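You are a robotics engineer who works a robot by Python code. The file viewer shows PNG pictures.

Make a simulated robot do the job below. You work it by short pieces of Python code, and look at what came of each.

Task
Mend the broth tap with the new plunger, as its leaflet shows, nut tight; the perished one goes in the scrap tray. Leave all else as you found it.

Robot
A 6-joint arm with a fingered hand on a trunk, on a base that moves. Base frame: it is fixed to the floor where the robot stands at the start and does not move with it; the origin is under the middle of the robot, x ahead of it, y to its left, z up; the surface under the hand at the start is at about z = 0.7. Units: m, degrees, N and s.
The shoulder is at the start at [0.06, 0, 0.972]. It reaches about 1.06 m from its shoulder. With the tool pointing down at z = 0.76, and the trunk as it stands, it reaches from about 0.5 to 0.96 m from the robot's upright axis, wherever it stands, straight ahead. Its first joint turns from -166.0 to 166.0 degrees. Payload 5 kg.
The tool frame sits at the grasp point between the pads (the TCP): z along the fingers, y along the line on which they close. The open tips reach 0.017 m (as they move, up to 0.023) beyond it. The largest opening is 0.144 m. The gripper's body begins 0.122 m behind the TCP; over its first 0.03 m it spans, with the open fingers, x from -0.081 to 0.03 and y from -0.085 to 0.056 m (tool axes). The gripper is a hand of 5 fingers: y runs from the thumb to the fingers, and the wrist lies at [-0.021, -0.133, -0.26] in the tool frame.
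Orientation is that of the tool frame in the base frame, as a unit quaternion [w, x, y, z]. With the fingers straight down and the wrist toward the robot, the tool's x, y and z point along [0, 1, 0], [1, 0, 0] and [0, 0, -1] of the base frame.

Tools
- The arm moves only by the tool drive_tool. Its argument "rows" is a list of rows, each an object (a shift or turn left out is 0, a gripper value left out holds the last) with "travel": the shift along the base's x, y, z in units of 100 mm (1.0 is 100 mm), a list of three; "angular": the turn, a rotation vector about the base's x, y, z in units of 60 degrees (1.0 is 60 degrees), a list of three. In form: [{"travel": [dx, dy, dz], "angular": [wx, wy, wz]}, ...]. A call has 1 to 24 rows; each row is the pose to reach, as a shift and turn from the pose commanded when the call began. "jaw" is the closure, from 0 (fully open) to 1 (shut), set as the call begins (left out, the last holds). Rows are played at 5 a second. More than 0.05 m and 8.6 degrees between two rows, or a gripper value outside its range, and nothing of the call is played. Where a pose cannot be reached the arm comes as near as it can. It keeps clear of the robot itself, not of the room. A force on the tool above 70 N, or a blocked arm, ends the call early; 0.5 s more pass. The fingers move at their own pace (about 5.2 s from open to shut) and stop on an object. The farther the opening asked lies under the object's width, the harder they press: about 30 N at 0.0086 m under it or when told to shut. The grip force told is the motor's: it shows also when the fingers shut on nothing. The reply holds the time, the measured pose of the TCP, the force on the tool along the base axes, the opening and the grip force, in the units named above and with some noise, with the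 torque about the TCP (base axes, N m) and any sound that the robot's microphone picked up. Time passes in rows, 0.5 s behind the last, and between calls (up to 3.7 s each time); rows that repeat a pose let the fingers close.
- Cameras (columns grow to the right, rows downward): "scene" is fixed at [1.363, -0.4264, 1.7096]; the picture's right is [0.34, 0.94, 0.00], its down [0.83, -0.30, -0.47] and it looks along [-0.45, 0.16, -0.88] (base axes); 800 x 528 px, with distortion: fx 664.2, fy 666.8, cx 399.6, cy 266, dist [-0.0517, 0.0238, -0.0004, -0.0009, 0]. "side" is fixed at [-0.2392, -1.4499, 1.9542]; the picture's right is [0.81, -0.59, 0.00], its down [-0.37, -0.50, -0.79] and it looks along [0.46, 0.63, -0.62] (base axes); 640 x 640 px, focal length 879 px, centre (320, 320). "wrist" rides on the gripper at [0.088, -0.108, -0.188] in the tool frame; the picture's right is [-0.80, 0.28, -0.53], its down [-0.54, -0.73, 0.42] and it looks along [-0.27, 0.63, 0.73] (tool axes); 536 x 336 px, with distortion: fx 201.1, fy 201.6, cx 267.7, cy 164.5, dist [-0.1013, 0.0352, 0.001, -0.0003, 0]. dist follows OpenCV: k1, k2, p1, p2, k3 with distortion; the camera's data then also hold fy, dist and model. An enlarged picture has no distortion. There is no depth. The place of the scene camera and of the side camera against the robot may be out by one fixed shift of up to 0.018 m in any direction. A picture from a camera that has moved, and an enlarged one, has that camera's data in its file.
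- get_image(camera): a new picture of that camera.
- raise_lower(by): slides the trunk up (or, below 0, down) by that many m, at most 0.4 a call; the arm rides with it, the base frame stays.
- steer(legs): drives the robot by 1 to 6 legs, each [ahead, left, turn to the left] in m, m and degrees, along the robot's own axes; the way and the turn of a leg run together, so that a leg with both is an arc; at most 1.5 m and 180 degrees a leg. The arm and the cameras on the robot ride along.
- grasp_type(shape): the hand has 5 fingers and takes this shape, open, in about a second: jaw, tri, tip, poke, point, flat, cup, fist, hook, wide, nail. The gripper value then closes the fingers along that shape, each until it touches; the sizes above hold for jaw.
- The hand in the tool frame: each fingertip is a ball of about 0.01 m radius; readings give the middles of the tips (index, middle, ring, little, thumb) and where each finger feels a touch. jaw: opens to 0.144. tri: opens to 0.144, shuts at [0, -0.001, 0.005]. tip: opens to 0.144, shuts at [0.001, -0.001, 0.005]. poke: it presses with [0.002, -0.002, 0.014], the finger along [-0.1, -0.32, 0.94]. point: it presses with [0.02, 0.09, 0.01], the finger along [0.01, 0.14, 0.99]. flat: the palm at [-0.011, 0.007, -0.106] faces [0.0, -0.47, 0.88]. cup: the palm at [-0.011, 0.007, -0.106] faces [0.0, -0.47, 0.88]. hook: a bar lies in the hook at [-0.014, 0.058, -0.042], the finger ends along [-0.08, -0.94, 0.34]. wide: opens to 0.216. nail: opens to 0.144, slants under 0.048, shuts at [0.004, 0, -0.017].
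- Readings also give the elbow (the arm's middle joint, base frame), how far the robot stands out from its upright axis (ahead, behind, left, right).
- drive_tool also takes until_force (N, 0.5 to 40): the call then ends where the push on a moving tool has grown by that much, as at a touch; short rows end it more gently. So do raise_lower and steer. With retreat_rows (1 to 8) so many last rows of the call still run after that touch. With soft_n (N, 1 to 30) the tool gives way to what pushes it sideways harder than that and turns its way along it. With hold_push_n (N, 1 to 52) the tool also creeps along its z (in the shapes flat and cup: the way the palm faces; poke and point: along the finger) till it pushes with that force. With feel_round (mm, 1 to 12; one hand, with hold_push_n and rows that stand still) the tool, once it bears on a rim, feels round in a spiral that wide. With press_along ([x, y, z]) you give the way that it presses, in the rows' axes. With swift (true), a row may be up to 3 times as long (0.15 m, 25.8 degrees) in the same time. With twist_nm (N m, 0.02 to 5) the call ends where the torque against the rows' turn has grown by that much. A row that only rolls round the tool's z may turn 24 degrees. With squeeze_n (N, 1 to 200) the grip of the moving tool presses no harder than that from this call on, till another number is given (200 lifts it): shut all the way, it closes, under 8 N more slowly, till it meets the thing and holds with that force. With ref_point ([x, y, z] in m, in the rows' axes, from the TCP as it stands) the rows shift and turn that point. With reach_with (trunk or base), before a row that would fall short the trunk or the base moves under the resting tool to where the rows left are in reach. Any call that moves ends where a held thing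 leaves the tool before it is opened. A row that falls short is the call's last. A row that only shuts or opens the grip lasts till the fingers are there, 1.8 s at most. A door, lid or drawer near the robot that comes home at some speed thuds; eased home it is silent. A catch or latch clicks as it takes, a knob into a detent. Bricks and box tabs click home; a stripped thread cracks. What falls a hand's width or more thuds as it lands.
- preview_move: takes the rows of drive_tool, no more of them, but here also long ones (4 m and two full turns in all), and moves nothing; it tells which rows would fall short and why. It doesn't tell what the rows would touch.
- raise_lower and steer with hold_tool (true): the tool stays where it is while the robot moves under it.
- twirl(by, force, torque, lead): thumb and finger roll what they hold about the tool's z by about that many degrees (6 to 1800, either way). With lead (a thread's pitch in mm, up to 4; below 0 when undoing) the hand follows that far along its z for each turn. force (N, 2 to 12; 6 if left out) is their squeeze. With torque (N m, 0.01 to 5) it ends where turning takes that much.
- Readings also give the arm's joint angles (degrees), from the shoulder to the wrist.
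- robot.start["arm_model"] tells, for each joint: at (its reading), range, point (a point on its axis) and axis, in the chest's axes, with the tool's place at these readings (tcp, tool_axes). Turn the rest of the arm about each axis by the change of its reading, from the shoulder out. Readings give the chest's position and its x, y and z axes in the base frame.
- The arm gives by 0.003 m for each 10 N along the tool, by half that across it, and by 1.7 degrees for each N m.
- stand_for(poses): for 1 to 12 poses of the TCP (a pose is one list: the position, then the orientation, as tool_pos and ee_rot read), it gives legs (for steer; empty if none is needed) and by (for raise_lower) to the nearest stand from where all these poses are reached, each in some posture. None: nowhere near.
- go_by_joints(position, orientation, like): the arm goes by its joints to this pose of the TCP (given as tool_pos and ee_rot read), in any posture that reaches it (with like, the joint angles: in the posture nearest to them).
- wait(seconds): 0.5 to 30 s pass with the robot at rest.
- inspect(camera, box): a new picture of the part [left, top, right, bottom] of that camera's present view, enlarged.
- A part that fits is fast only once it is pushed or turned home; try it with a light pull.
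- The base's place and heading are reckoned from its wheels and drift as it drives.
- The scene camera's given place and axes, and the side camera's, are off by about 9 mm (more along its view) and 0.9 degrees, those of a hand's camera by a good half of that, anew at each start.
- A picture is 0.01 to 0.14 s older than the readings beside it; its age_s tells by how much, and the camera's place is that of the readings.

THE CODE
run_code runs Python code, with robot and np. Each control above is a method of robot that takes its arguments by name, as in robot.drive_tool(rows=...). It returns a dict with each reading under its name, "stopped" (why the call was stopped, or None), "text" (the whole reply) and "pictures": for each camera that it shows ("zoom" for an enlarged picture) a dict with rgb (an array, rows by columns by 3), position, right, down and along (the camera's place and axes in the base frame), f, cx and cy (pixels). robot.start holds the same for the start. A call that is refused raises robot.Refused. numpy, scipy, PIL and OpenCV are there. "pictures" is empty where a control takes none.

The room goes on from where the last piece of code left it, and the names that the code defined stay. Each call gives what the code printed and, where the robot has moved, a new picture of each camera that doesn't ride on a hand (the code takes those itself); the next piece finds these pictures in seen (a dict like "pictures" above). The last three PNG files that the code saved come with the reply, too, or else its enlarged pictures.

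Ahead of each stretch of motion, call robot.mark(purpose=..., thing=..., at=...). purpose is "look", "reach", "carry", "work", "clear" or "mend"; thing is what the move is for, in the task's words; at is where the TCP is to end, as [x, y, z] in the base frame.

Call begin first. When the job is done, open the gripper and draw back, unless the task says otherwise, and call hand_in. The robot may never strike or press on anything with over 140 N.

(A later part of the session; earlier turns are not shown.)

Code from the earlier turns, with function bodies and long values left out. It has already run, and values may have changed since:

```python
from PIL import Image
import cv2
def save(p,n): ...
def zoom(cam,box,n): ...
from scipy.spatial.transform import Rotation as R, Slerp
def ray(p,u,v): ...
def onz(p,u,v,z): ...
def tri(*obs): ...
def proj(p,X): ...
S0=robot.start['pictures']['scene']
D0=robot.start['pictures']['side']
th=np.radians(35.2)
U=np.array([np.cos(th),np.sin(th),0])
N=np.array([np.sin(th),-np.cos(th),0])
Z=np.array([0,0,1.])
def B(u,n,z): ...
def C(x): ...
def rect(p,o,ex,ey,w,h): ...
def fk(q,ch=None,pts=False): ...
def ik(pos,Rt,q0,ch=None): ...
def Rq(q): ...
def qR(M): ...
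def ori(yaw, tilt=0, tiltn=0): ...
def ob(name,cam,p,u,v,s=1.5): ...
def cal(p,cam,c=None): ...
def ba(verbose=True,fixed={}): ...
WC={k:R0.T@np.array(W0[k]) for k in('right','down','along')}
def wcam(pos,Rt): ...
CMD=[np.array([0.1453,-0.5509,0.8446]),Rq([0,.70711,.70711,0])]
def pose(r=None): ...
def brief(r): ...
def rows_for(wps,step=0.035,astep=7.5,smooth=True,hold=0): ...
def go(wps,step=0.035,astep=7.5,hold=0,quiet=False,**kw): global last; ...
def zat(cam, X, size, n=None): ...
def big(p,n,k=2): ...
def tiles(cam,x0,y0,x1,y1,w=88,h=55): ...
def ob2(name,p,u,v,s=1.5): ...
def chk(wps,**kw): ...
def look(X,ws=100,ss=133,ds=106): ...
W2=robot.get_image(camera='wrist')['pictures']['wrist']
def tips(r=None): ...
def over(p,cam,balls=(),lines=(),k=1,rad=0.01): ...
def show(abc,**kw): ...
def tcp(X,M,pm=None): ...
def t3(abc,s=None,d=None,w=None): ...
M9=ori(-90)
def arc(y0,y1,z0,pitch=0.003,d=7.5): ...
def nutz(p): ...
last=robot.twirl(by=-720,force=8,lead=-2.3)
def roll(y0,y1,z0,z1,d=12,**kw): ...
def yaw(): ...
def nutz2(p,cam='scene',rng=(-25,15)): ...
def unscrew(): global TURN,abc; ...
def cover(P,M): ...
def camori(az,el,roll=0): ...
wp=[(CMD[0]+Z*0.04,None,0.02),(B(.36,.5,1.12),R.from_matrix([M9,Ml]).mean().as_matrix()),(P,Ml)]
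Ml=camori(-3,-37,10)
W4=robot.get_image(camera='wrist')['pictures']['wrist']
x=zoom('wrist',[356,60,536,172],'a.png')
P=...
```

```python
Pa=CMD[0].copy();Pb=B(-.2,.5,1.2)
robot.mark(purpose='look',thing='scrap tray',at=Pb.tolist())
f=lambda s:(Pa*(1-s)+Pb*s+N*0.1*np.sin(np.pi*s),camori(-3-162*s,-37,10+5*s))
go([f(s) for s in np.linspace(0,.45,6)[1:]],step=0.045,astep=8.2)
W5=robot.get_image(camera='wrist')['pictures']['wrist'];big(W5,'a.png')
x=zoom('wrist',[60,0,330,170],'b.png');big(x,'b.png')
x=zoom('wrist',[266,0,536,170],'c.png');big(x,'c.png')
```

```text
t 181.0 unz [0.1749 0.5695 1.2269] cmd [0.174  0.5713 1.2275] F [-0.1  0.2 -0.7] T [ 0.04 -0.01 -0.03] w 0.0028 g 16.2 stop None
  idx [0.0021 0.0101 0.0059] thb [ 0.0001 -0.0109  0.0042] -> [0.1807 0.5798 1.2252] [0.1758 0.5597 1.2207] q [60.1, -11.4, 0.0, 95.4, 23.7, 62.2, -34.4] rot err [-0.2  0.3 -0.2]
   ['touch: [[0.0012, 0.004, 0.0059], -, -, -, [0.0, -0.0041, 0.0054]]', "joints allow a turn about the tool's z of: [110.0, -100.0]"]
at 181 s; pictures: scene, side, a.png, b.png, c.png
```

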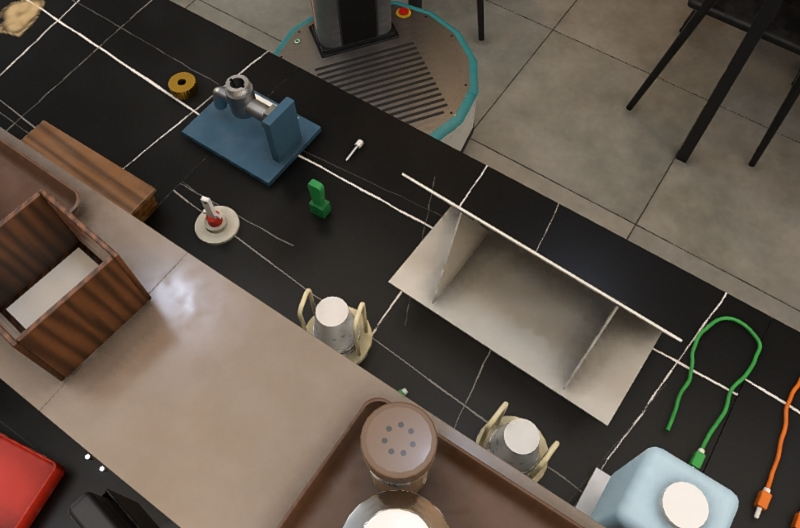

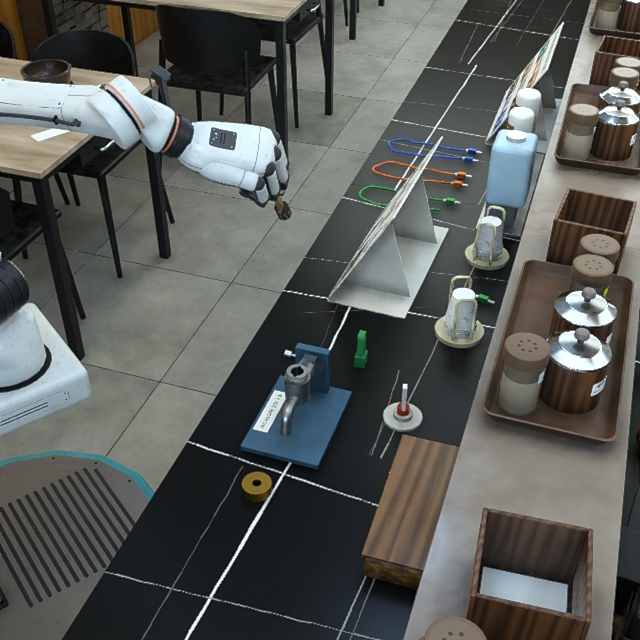

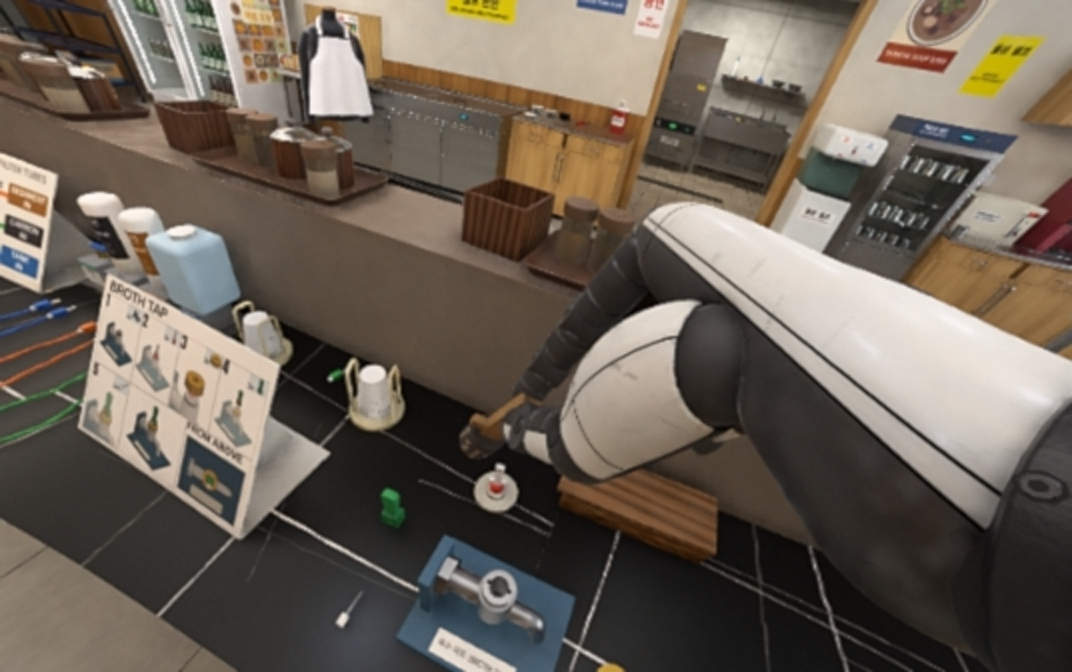

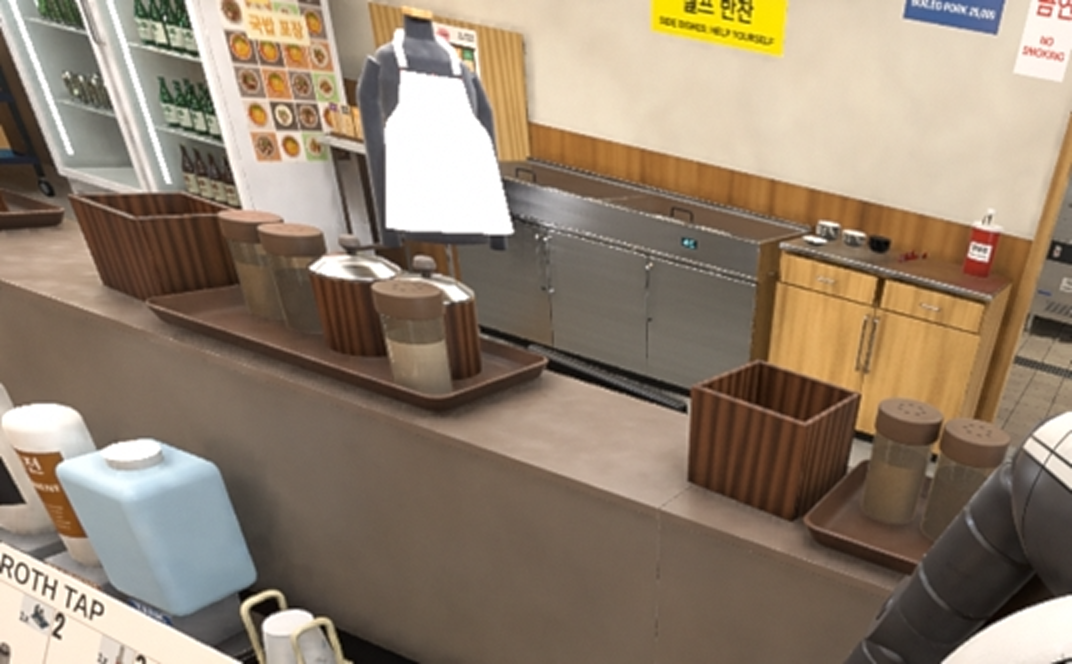

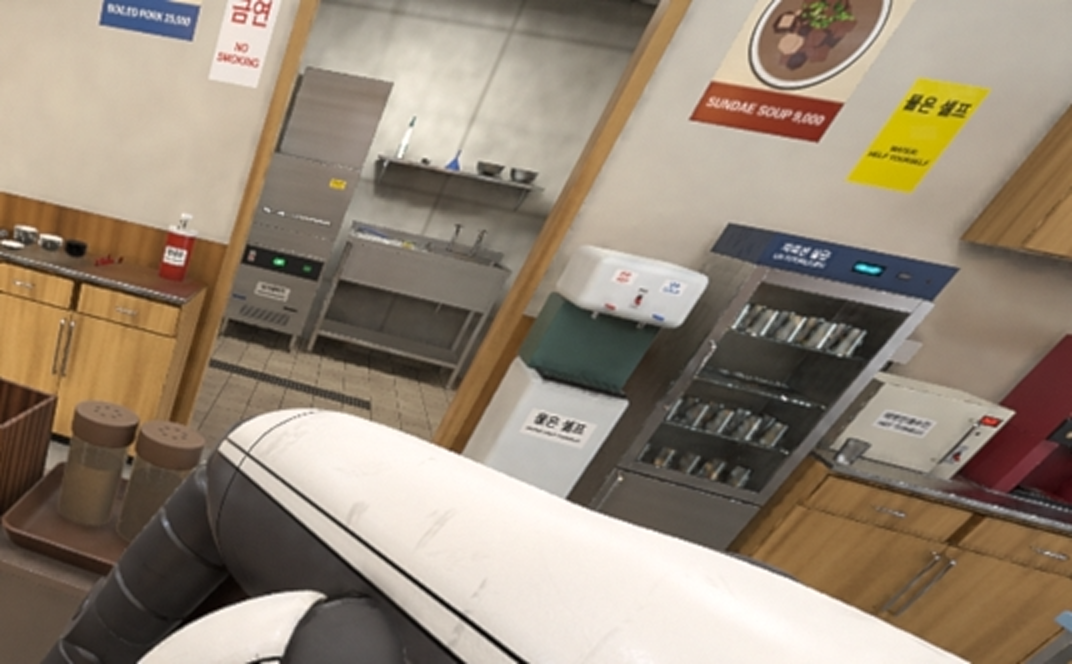

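```python
NPW=zat('wrist',B(.2536,.805,.75),90);PINW=zat('wrist',B(.36,.53,.705),90)
go([f(s) for s in np.linspace(.45,1,7)[1:]],step=0.045,astep=8.2)
W6=robot.get_image(camera='wrist')['pictures']['wrist'];big(W6,'a.png')
x1=zoom('wrist',[100,0,370,170],'b.png');big(x1,'b.png')
x2=zoom('wrist',[266,0,536,170],'c.png');big(x2,'c.png')
```

```text
t 184.3 unz [-0.2004  0.5011  1.1987] cmd [-0.2  0.5  1.2] F [-0.5  0.2  0.5] T [ 0.05 -0.02 -0.01] w 0.0028 g 16.1 stop None
  idx [0.0021 0.0101 0.0059] thb [ 0.0001 -0.0109  0.0042] -> [-0.2103  0.5074  1.1968] [-0.1906  0.5012  1.1924] q [71.0, -20.5, 0.0, 106.2, -58.4, 62.6, 65.2] rot err [ 0.3 -0.1  0.2]
   ['touch: [[0.0014, 0.0028, 0.0061], -, -, -, [0.0009, -0.0044, 0.0047]]', "joints allow a turn about the tool's z of: [100.0, -30.0]"]
at 184 s; pictures: scene, side, a.png, b.png, c.png
```

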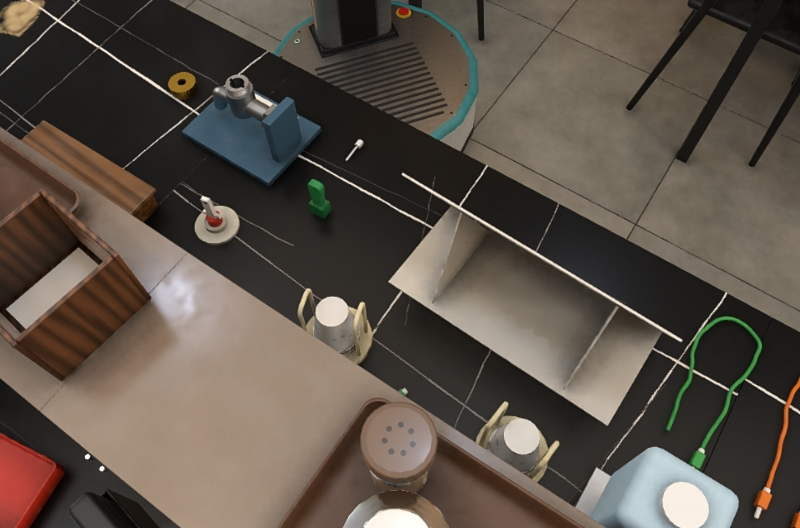

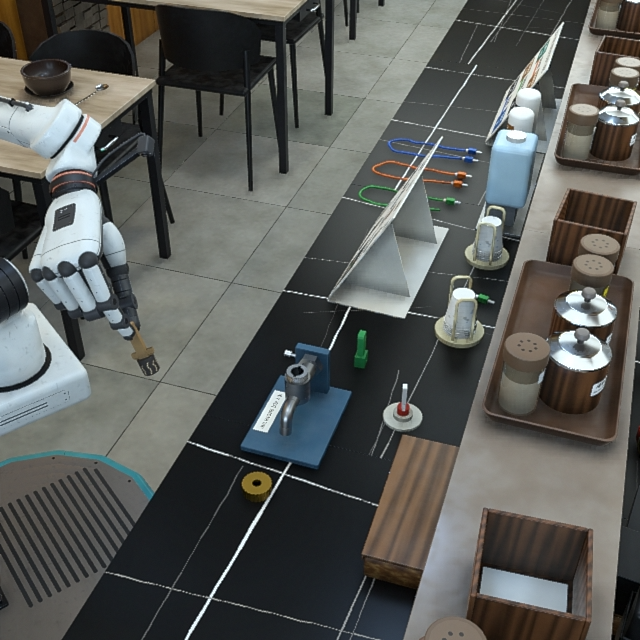

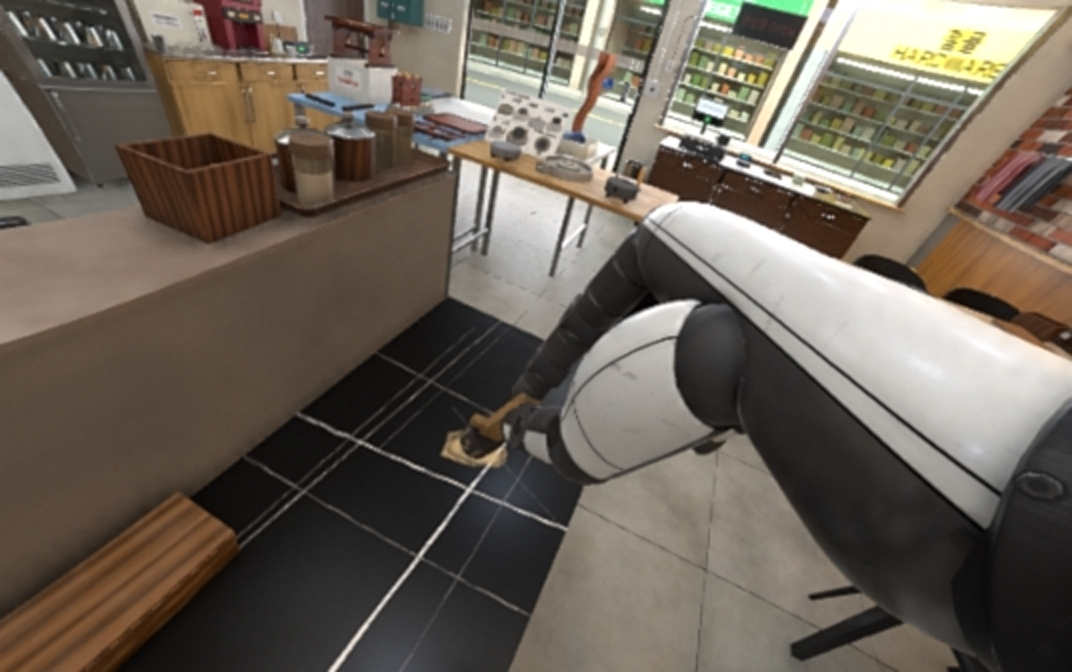

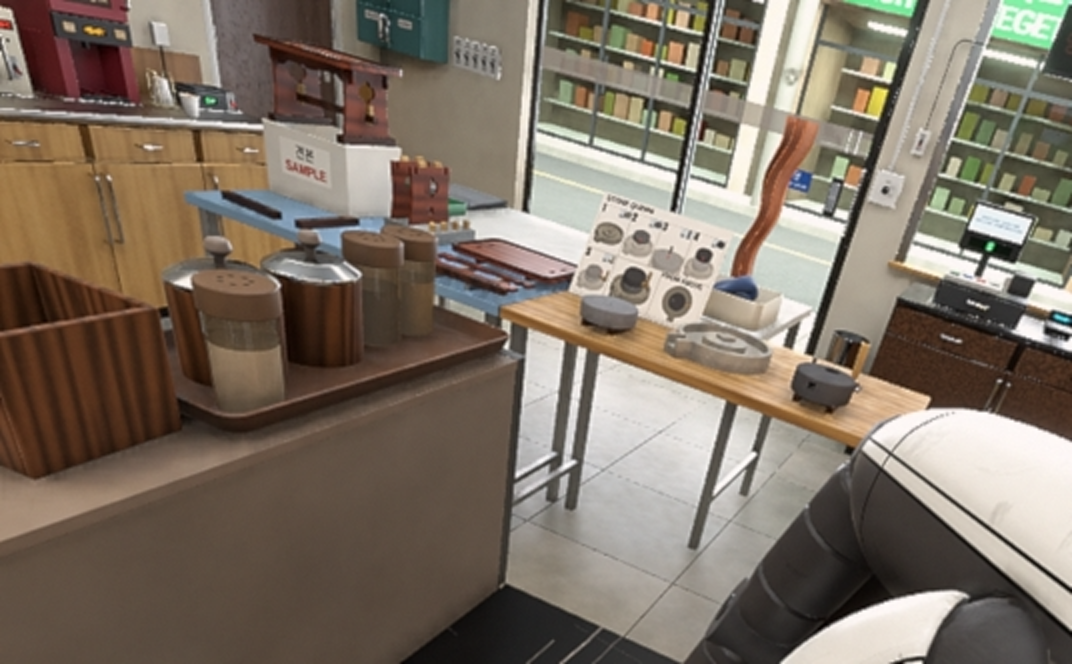

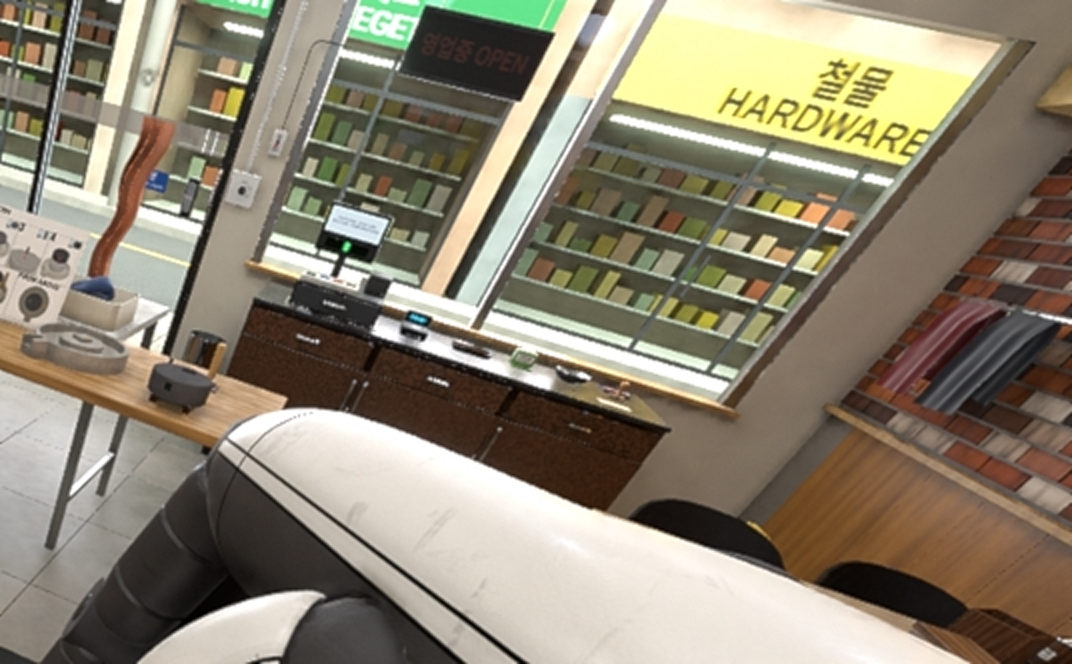

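```python
x1=zoom('wrist',[355,65,443,120],'a.png');big(x1,'a.png')
x2=zoom('wrist',[180,28,268,83],'b.png');big(x2,'b.png')
x3=zoom('wrist',[260,55,348,110],'c.png');big(x3,'c.png')
```

```text
at 184 s; pictures: a.png, b.png, c.png
```

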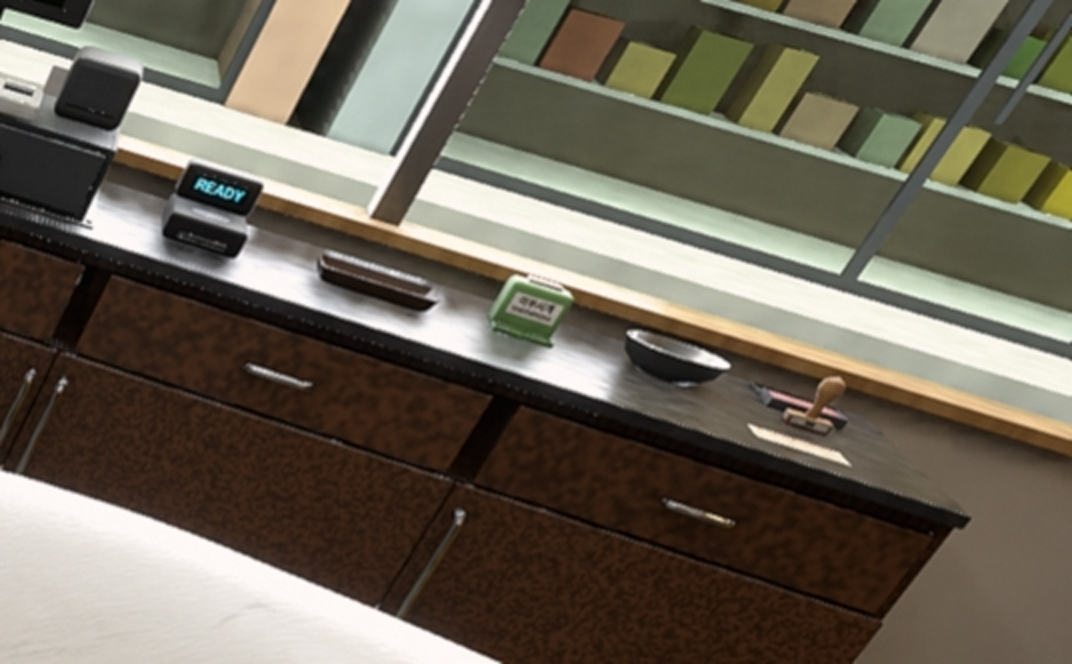

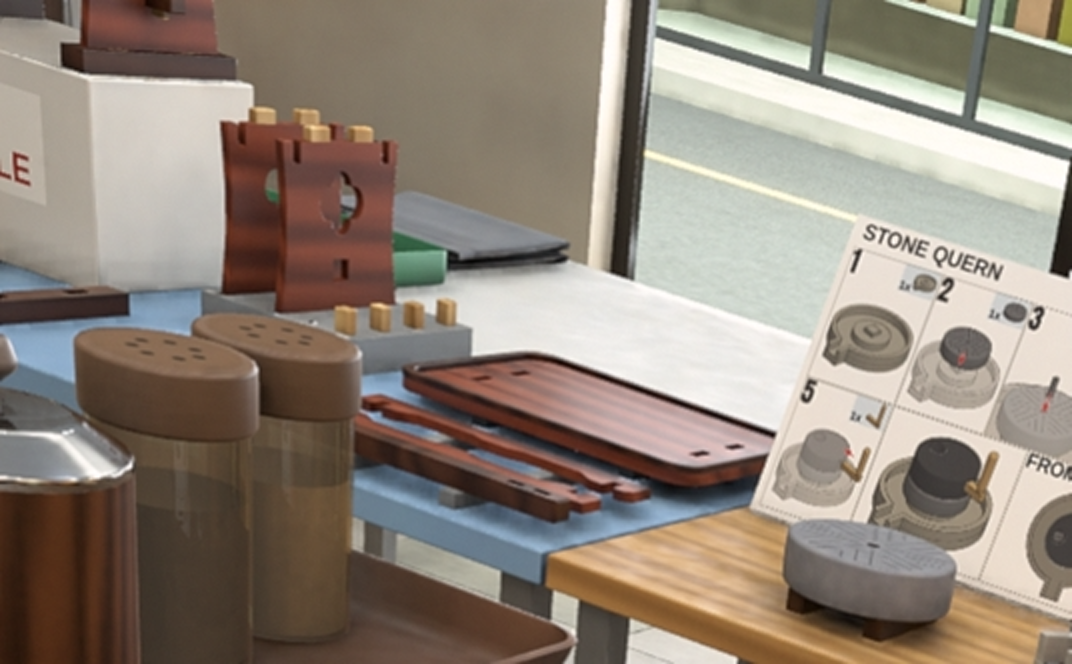

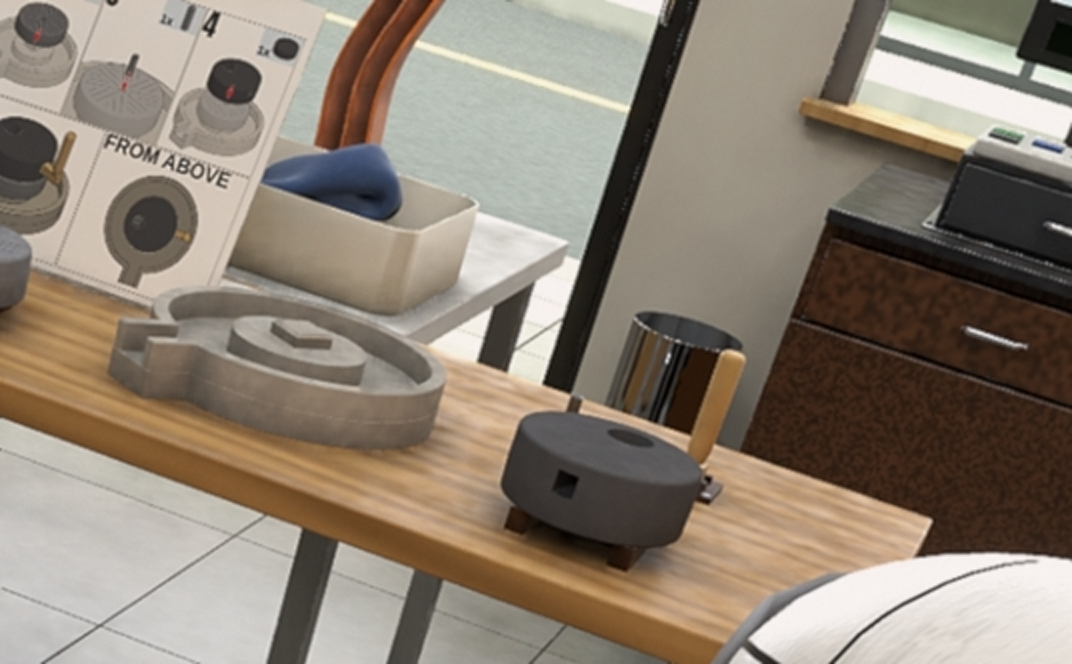

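```python
Sc,Dc=cal(S0,'scene'),cal(D0,'side')
def onn(p,u,v,n):
    o,d=ray(p,u,v);return C(o+d*(n-o@N)/(d@N))
for z in (0.98,1.02,1.06,1.1): print(z,C(onz(Sc,185,254,z)),C(onz(Dc,460,445,z)),C(onz(cal(W6,'wrist'),100,128,z)),'| far',C(onz(Sc,100,455,z)),C(onz(Dc,625,500,z)))
print('red',C(onz(Sc,60,467,.73)),C(onz(Sc,0,434,.73)),C(onz(Sc,18,527,.73)))
x1=zoom('wrist',[0,225,170,336],'a.png');big(x1,'a.png')
x2=zoom('wrist',[0,60,110,130],'b.png');big(x2,'b.png')
x3=zoom('side',[520,400,640,640],'c.png')
```

```text
0.98 [0.4194 0.9525 0.98  ] [-0.0613  0.9582  0.98  ] [-0.3626  1.1313  0.98  ] | far [0.5133 1.1931 0.98  ] [-0.093   1.2027  0.98  ]
1.02 [0.4446 0.9626 1.02  ] [-0.101   0.9621  1.02  ] [-0.3304  1.0639  1.02  ] | far [0.5333 1.1901 1.02  ] [-0.1314  1.1966  1.02  ]
1.06 [0.4697 0.9728 1.06  ] [-0.1407  0.966   1.06  ] [-0.2981  0.9964  1.06  ] | far [0.5534 1.1871 1.06  ] [-0.1698  1.1904  1.06  ]
1.1 [0.4949 0.983  1.1   ] [-0.1803  0.9699  1.1   ] [-0.2659  0.9289  1.1   ] | far [0.5734 1.1841 1.1   ] [-0.2081  1.1842  1.1   ]
red [0.3517 1.258  0.73  ] [0.2392 1.2762 0.73  ] [0.3644 1.3501 0.73  ]
at 184 s; pictures: a.png, b.png, c.png
```

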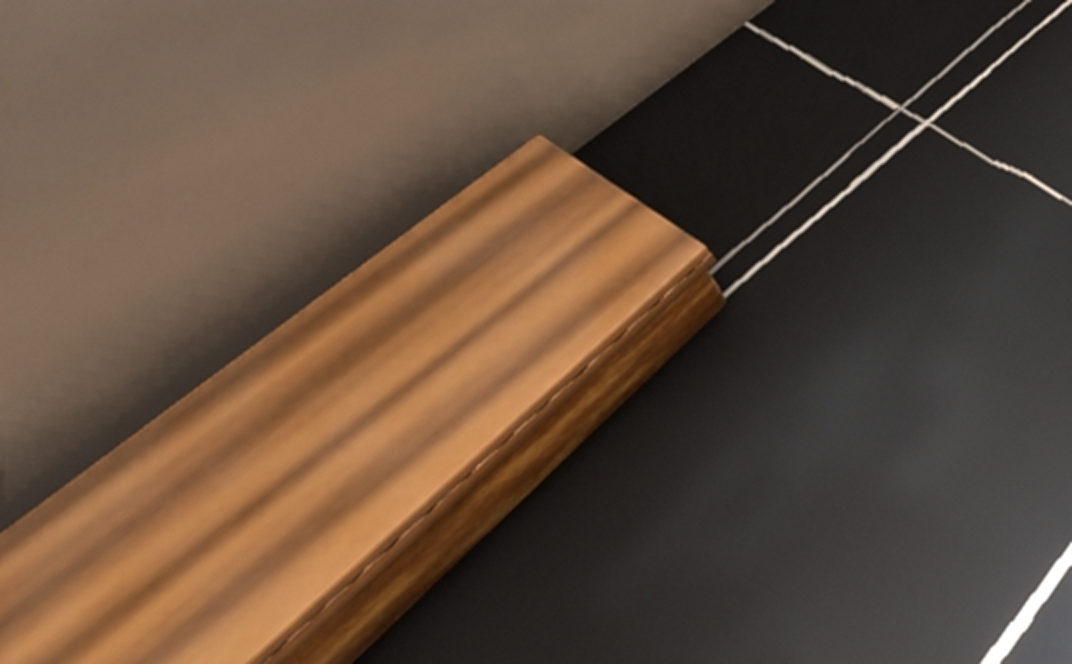

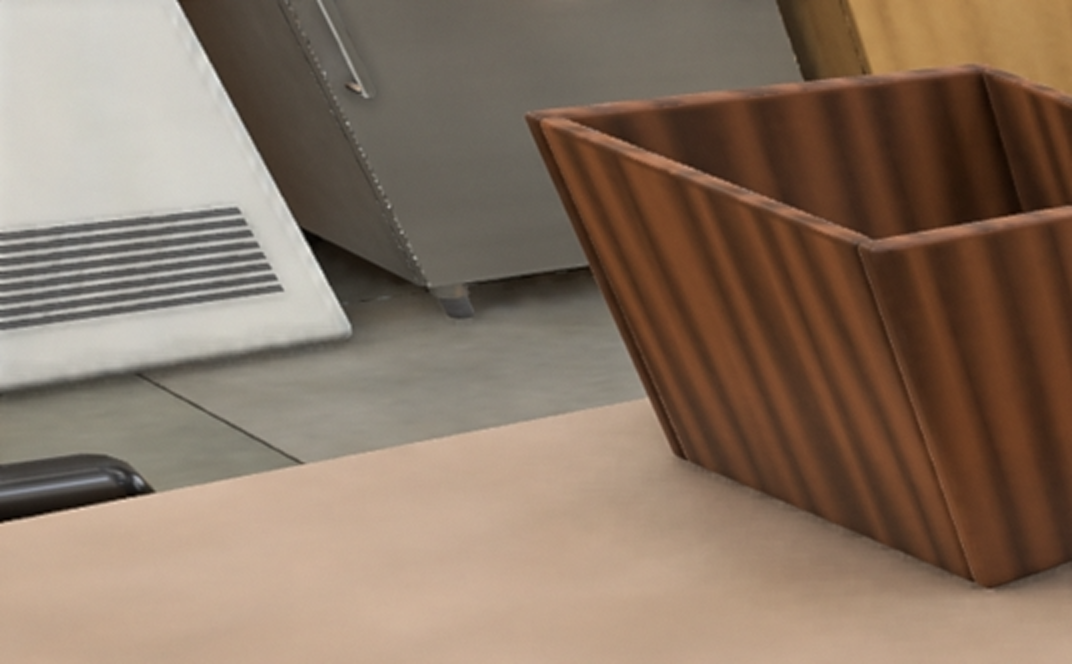

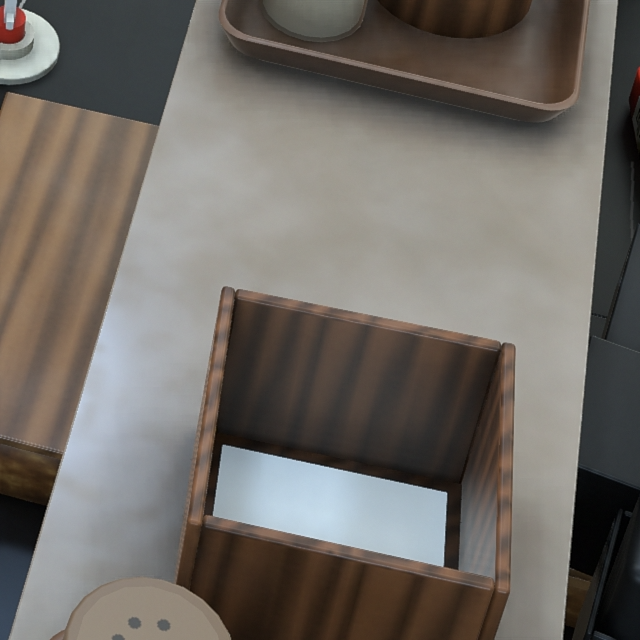

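```python
x3=zoom('side',[600,420,640,465],'a.png')
im=np.asarray(x3['rgb']).astype(float);Image.fromarray((255*(im/255)**0.55).astype(np.uint8)).save('a.png')
x4=zoom('scene',[0,425,130,528],'b.png')
x5=zoom('side',[560,480,640,640],'c.png');im=np.asarray(x5['rgb']).astype(float);Image.fromarray((255*(im/255)**0.55).astype(np.uint8)).save('c.png')
```

```text
at 184 s; pictures: a.png, b.png, c.png
```

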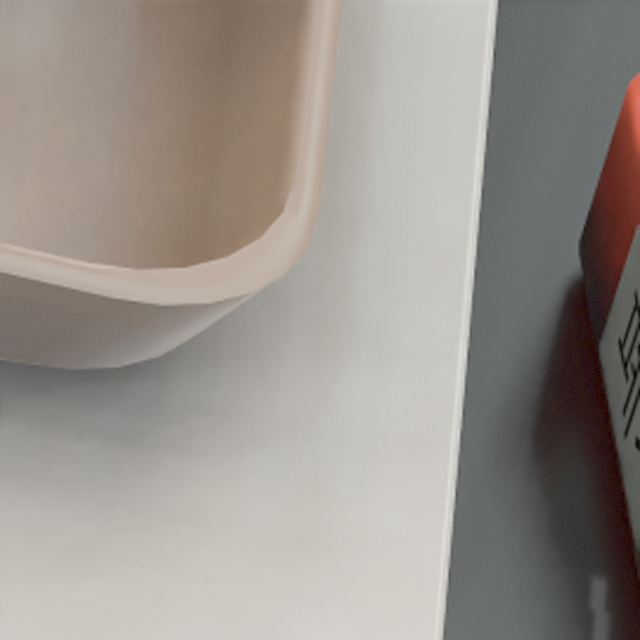

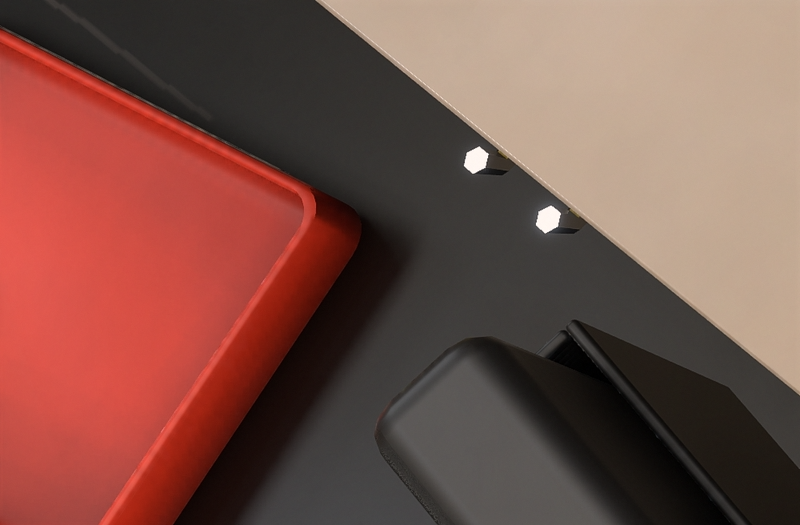

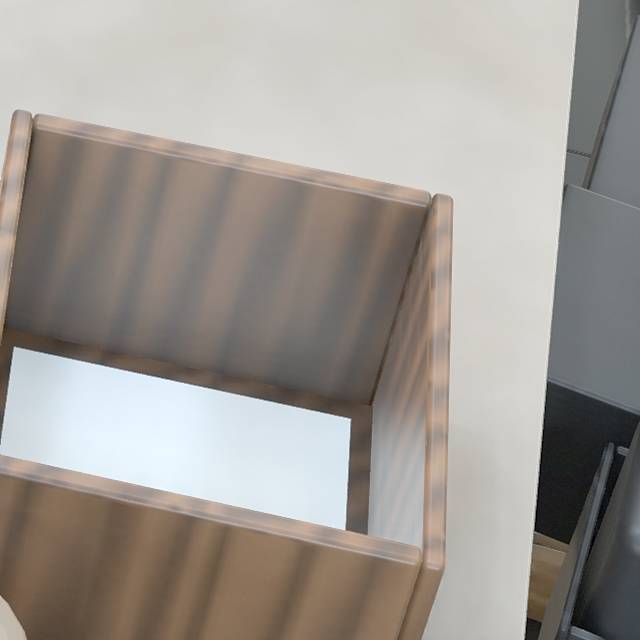

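```python
x1=zoom('wrist',[200,50,350,144],'a.png');big(x1,'a.png')
def plan(p,z,u0=1.0,u1=-3.6,n0=3.4,n1=-1.0,s=200):
    im=rect(p,B(u0,n0,z),U*(u1-u0),N*(n1-n0),int(abs(u1-u0)*s),int(abs(n1-n0)*s)).copy()
    for u in np.arange(np.ceil(min(u0,u1)*2)/2,max(u0,u1)+.01,.5):
        x=int(abs(u-u0)*s);cv2.line(im,(x,0),(x,im.shape[0]),(0,255,255),1);cv2.putText(im,'%.1f'%u,(x+2,12),0,.4,(255,255,0))
    for n in np.arange(np.ceil(n1*2)/2,n0,.5):
        y=int(abs(n-n0)*s);cv2.line(im,(0,y),(im.shape[1],y),(0,255,255),1);cv2.putText(im,'%.1f'%n,(2,y-2),0,.4,(255,255,0))
    return im
Image.fromarray(plan(cal(W6,'wrist'),0)).save('b.png');Image.fromarray(plan(cal(W6,'wrist'),0.75)).save('c.png')
```

```text
at 184 s; pictures: a.png, b.png, c.png
```

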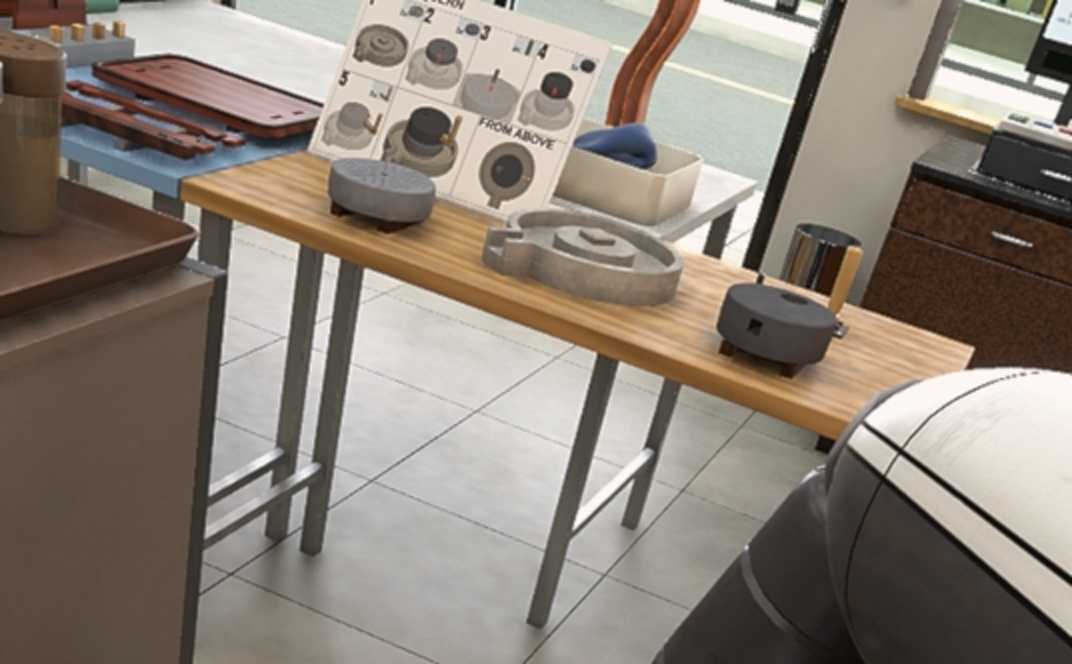

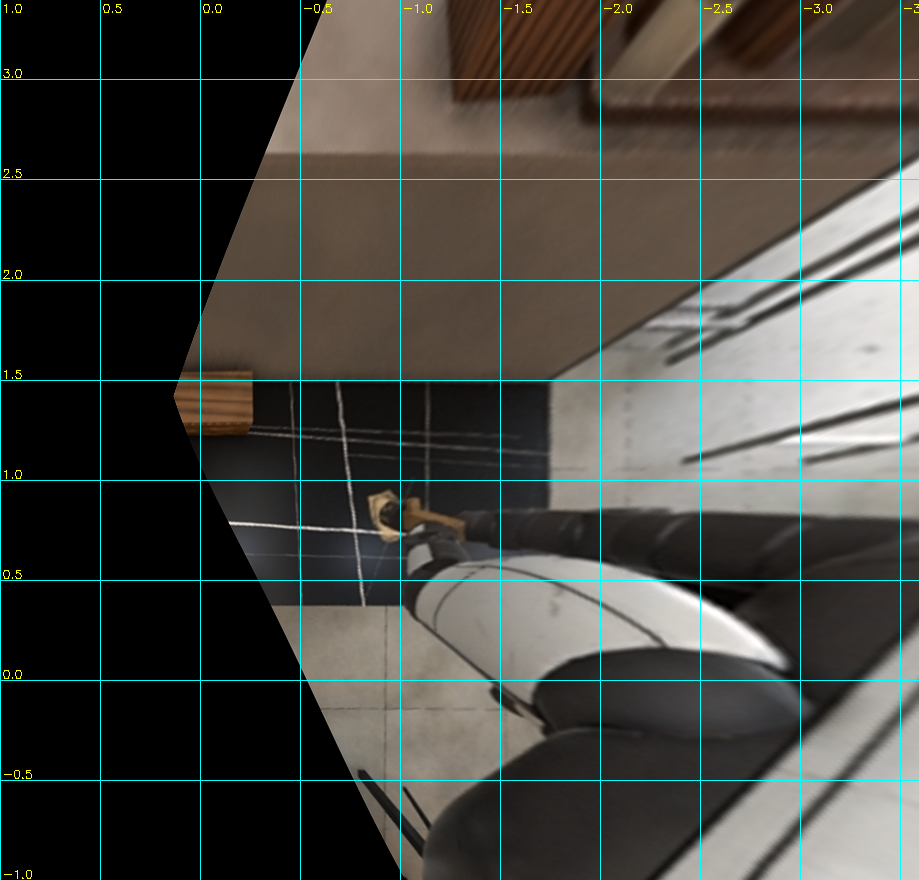

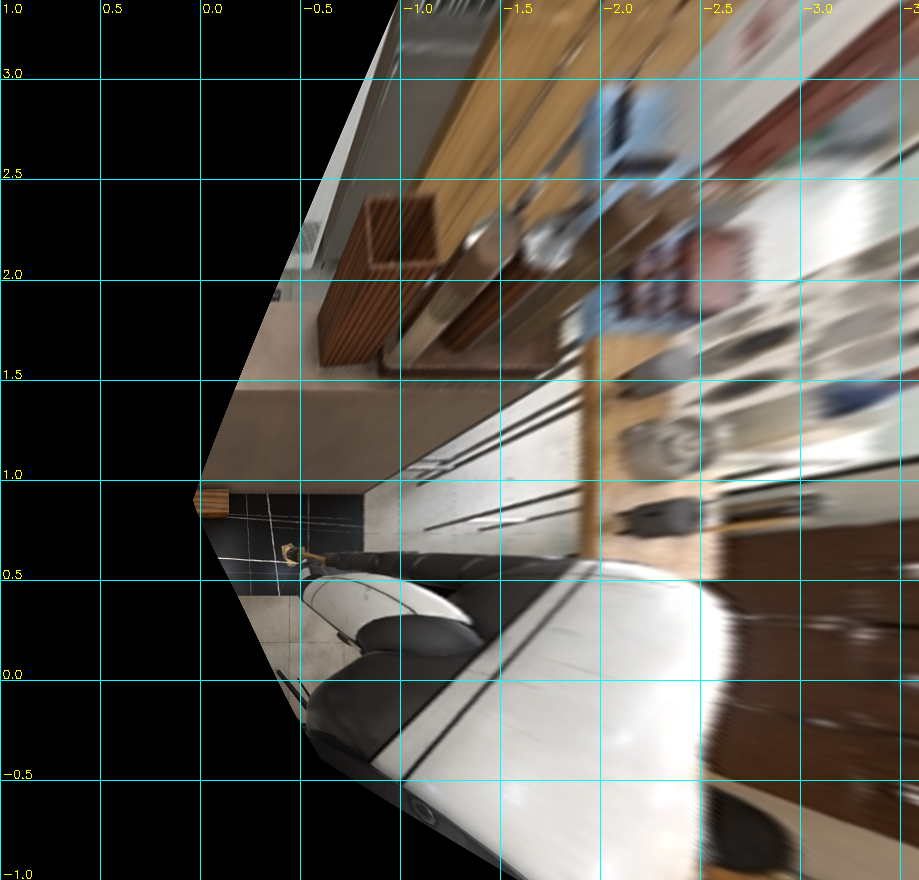

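```python
M7=ori(-70);P=B(-.17,.58,.79)
wp=[(B(-.18,.55,.98),ori(-100)),(P+Z*0.06,M7),(P,M7,0.02)]
chk(wp,step=0.04)
```

```text
17 rows
[ 74. -21.   0. 108. -51.  56.  58.] 0.0
[ 76. -20.   0. 110. -43.  50.  48.] 0.0
[ 79. -19.   0. 112. -35.  45.  37.] 0.0
[ 81. -17.   0. 112. -26.  42.  25.] 0.0
[ 82. -15.   0. 112. -17.  40.  12.] 0.0
[ 84. -13.   0. 112.  -9.  39.  -2.] 0.0
[ 85. -10.   0. 111.  -2.  40. -14.] 0.0
[ 85.  -6.   0. 110.   3.  41. -26.] 0.0
[ 86.  -3.   0. 109.   6.  43. -37.] 0.0
[ 86.   1.   0. 107.   9.  45. -47.] 0.0
[ 87.   4.   0. 108.  18.  45. -61.] 0.0
[ 88.   9.   0. 107.  24.  46. -74.] 0.0
[ 88.  13.   0. 106.  29.  48. -86.] 0.0
[ 88.  18.   0. 104.  32.  50. -97.] 0.0
[ 88.  20.   0. 105.  35.  48. -99.] 0.0
[  88.   21.    0.  106.   37.   46. -101.] 0.0
[  88.   23.    0.  107.   40.   44. -104.] 0.0
every row is in reach
fingertips at the last pose, as now bent (base frame): [[0.206, -0.576, 0.783], [0.187, -0.58, 0.872], [0.171, -0.598, 0.882], [0.16, -0.61, 0.889], [0.186, -0.565, 0.785]]
at 184 s; pictures: scene, side
```

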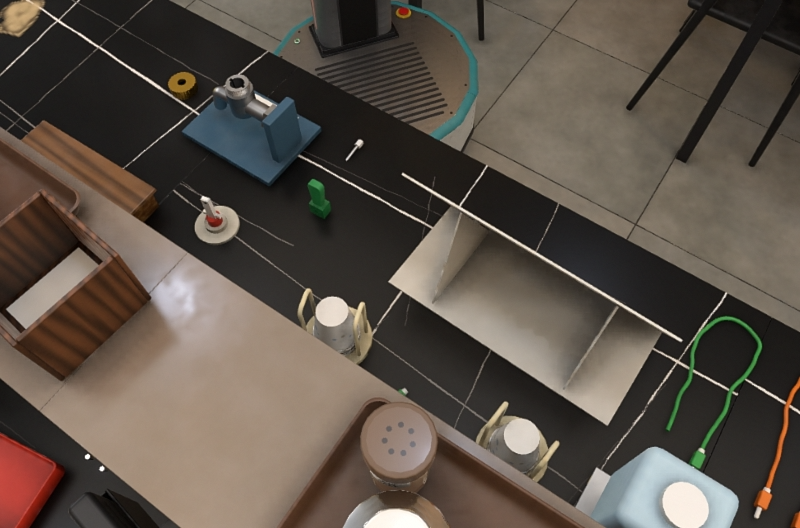

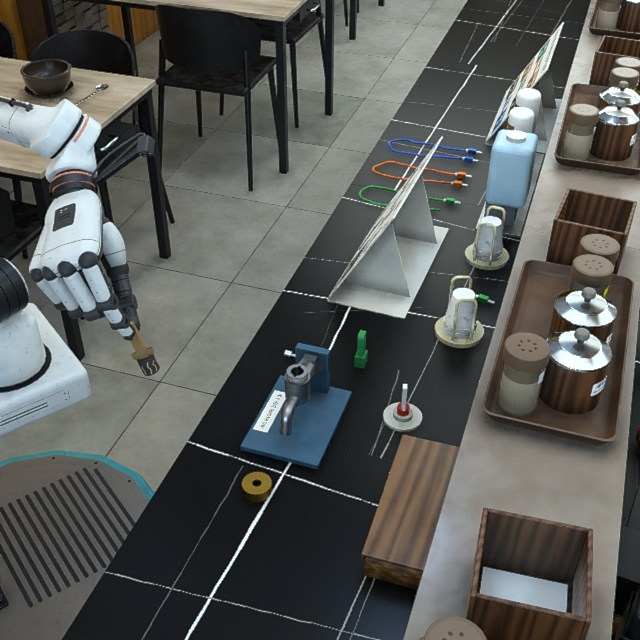

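```python
W6Z=[x1]+[robot.inspect(camera='wrist',box=b_)['pictures']['zoom'] for b_ in ([0,0,200,125],[120,20,300,132],[356,224,536,336])]
P=B(-.17,.58,.785)
robot.mark(purpose='carry',thing='perished plunger',at=B(-.17,.58,.771).tolist())
go([(B(-.18,.55,.98),ori(-100)),(P+Z*0.06,M7),(P,M7,0.02)],step=0.04)
abc=look(B(-.17,.58,.745),120);show(abc,balls=tips()[[0,4]])
```

```text
t 188.7 unz [-0.1697  0.582   0.7848] cmd [-0.17   0.58   0.785] F [-0.2 -0.9 -0.1] T [-0.02 -0.   -0.02] w 0.0028 g 16.0 stop None
  idx [0.0021 0.0101 0.0059] thb [ 0.0001 -0.0109  0.0042] -> [-0.1643  0.5908  0.7789] [-0.1733  0.5717  0.7806] q [88.3, 23.2, 0.0, 107.3, 41.1, 43.8, -104.3] rot err [-0.1  0.1 -0. ]
   ['touch: [[0.0012, 0.003, 0.0059], -, -, -, [0.0013, -0.0041, 0.0041]]', "joints allow a turn about the tool's z of: [30.0, -80.0]"]
at 189 s; pictures: scene, side, a.png, b.png, c.png
```

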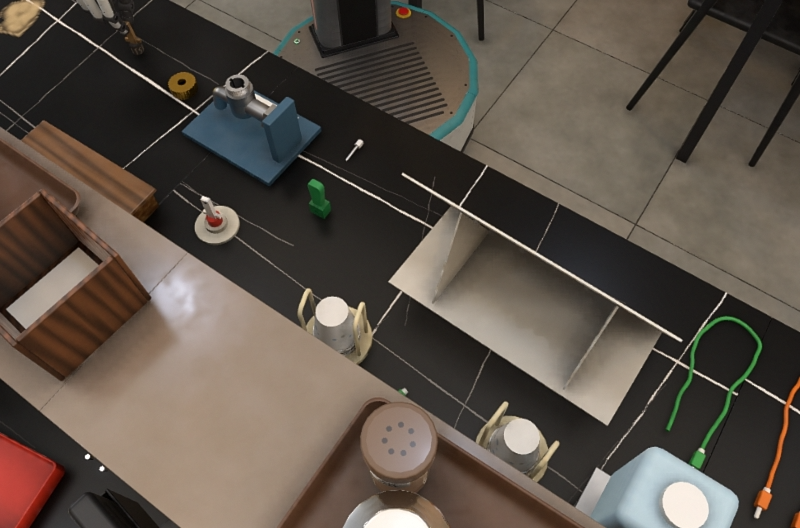

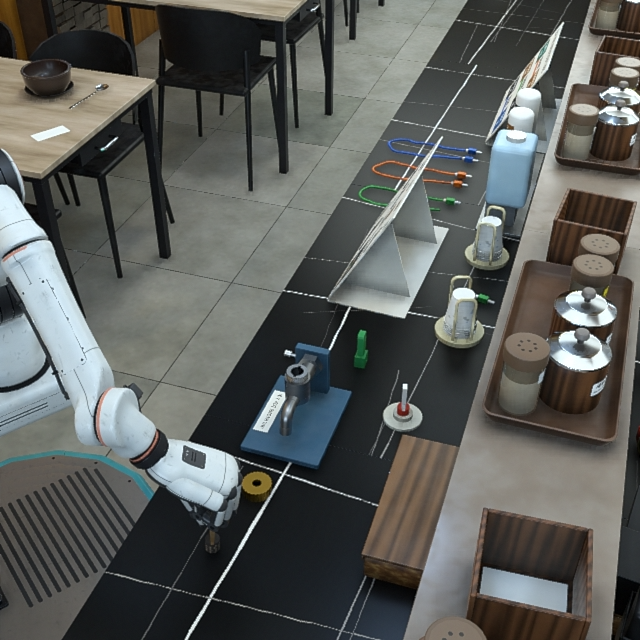

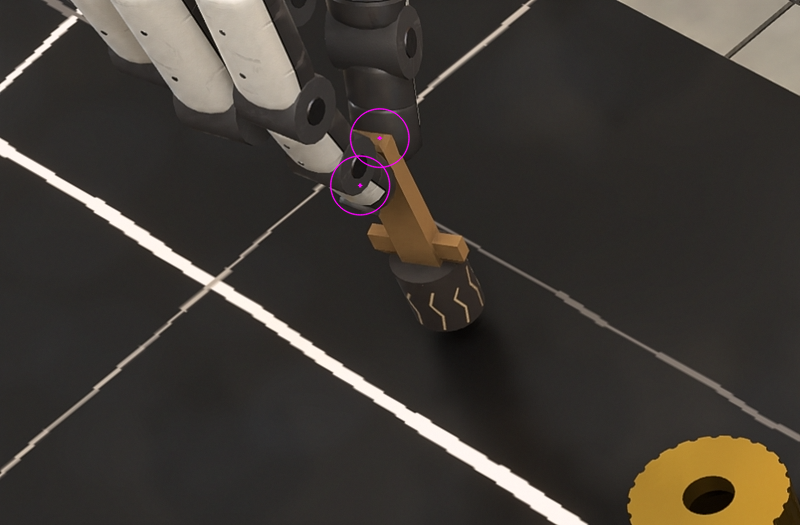

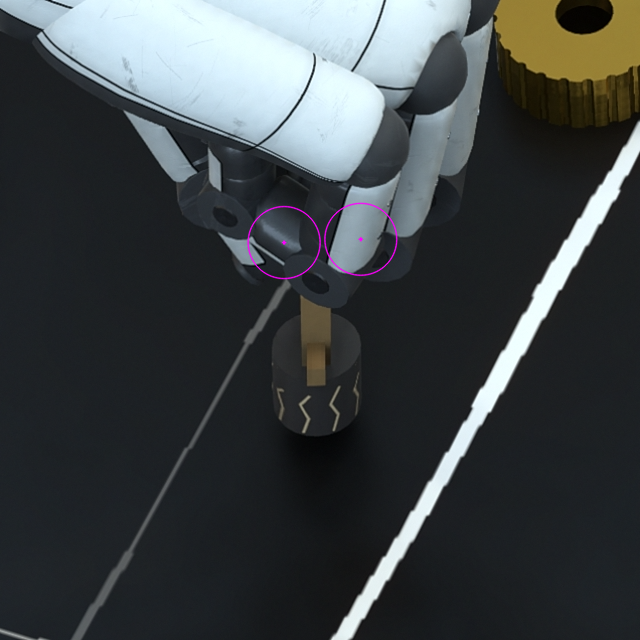

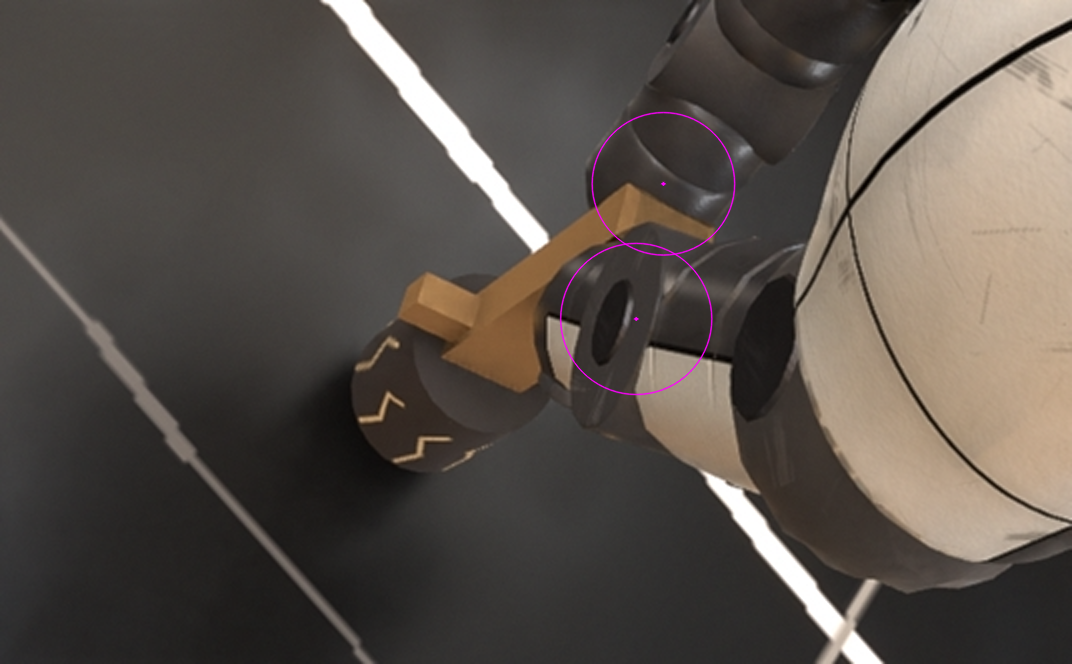

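```python
pb=t3(abc,(452,305),(318,398),(420,392));pm_=t3(abc,(425,263),(317,352),(484,352));pt=t3(abc,(372,133),None,(672,213))
d=C(pt-pb);print(d,np.degrees(d[:2]/d[2]))
sN=zat('scene',B(.2536,.805,.75),110,'a.png');dN=zat('side',B(.2536,.805,.75),90,'b.png');big(NPW,'c.png')
```

```text
[-0.1701  0.5757  0.7105] [0.0003, 0.0006, 0.0006]
[-0.1702  0.5776  0.7318] [0.0004, 0.001, 0.0008]
[-0.1648  0.5786  0.792 ] [0.0006, 0.0006]
[0.0053 0.0029 0.0815] [3.7309 2.0495]
at 189 s; pictures: a.png, b.png, c.png
```

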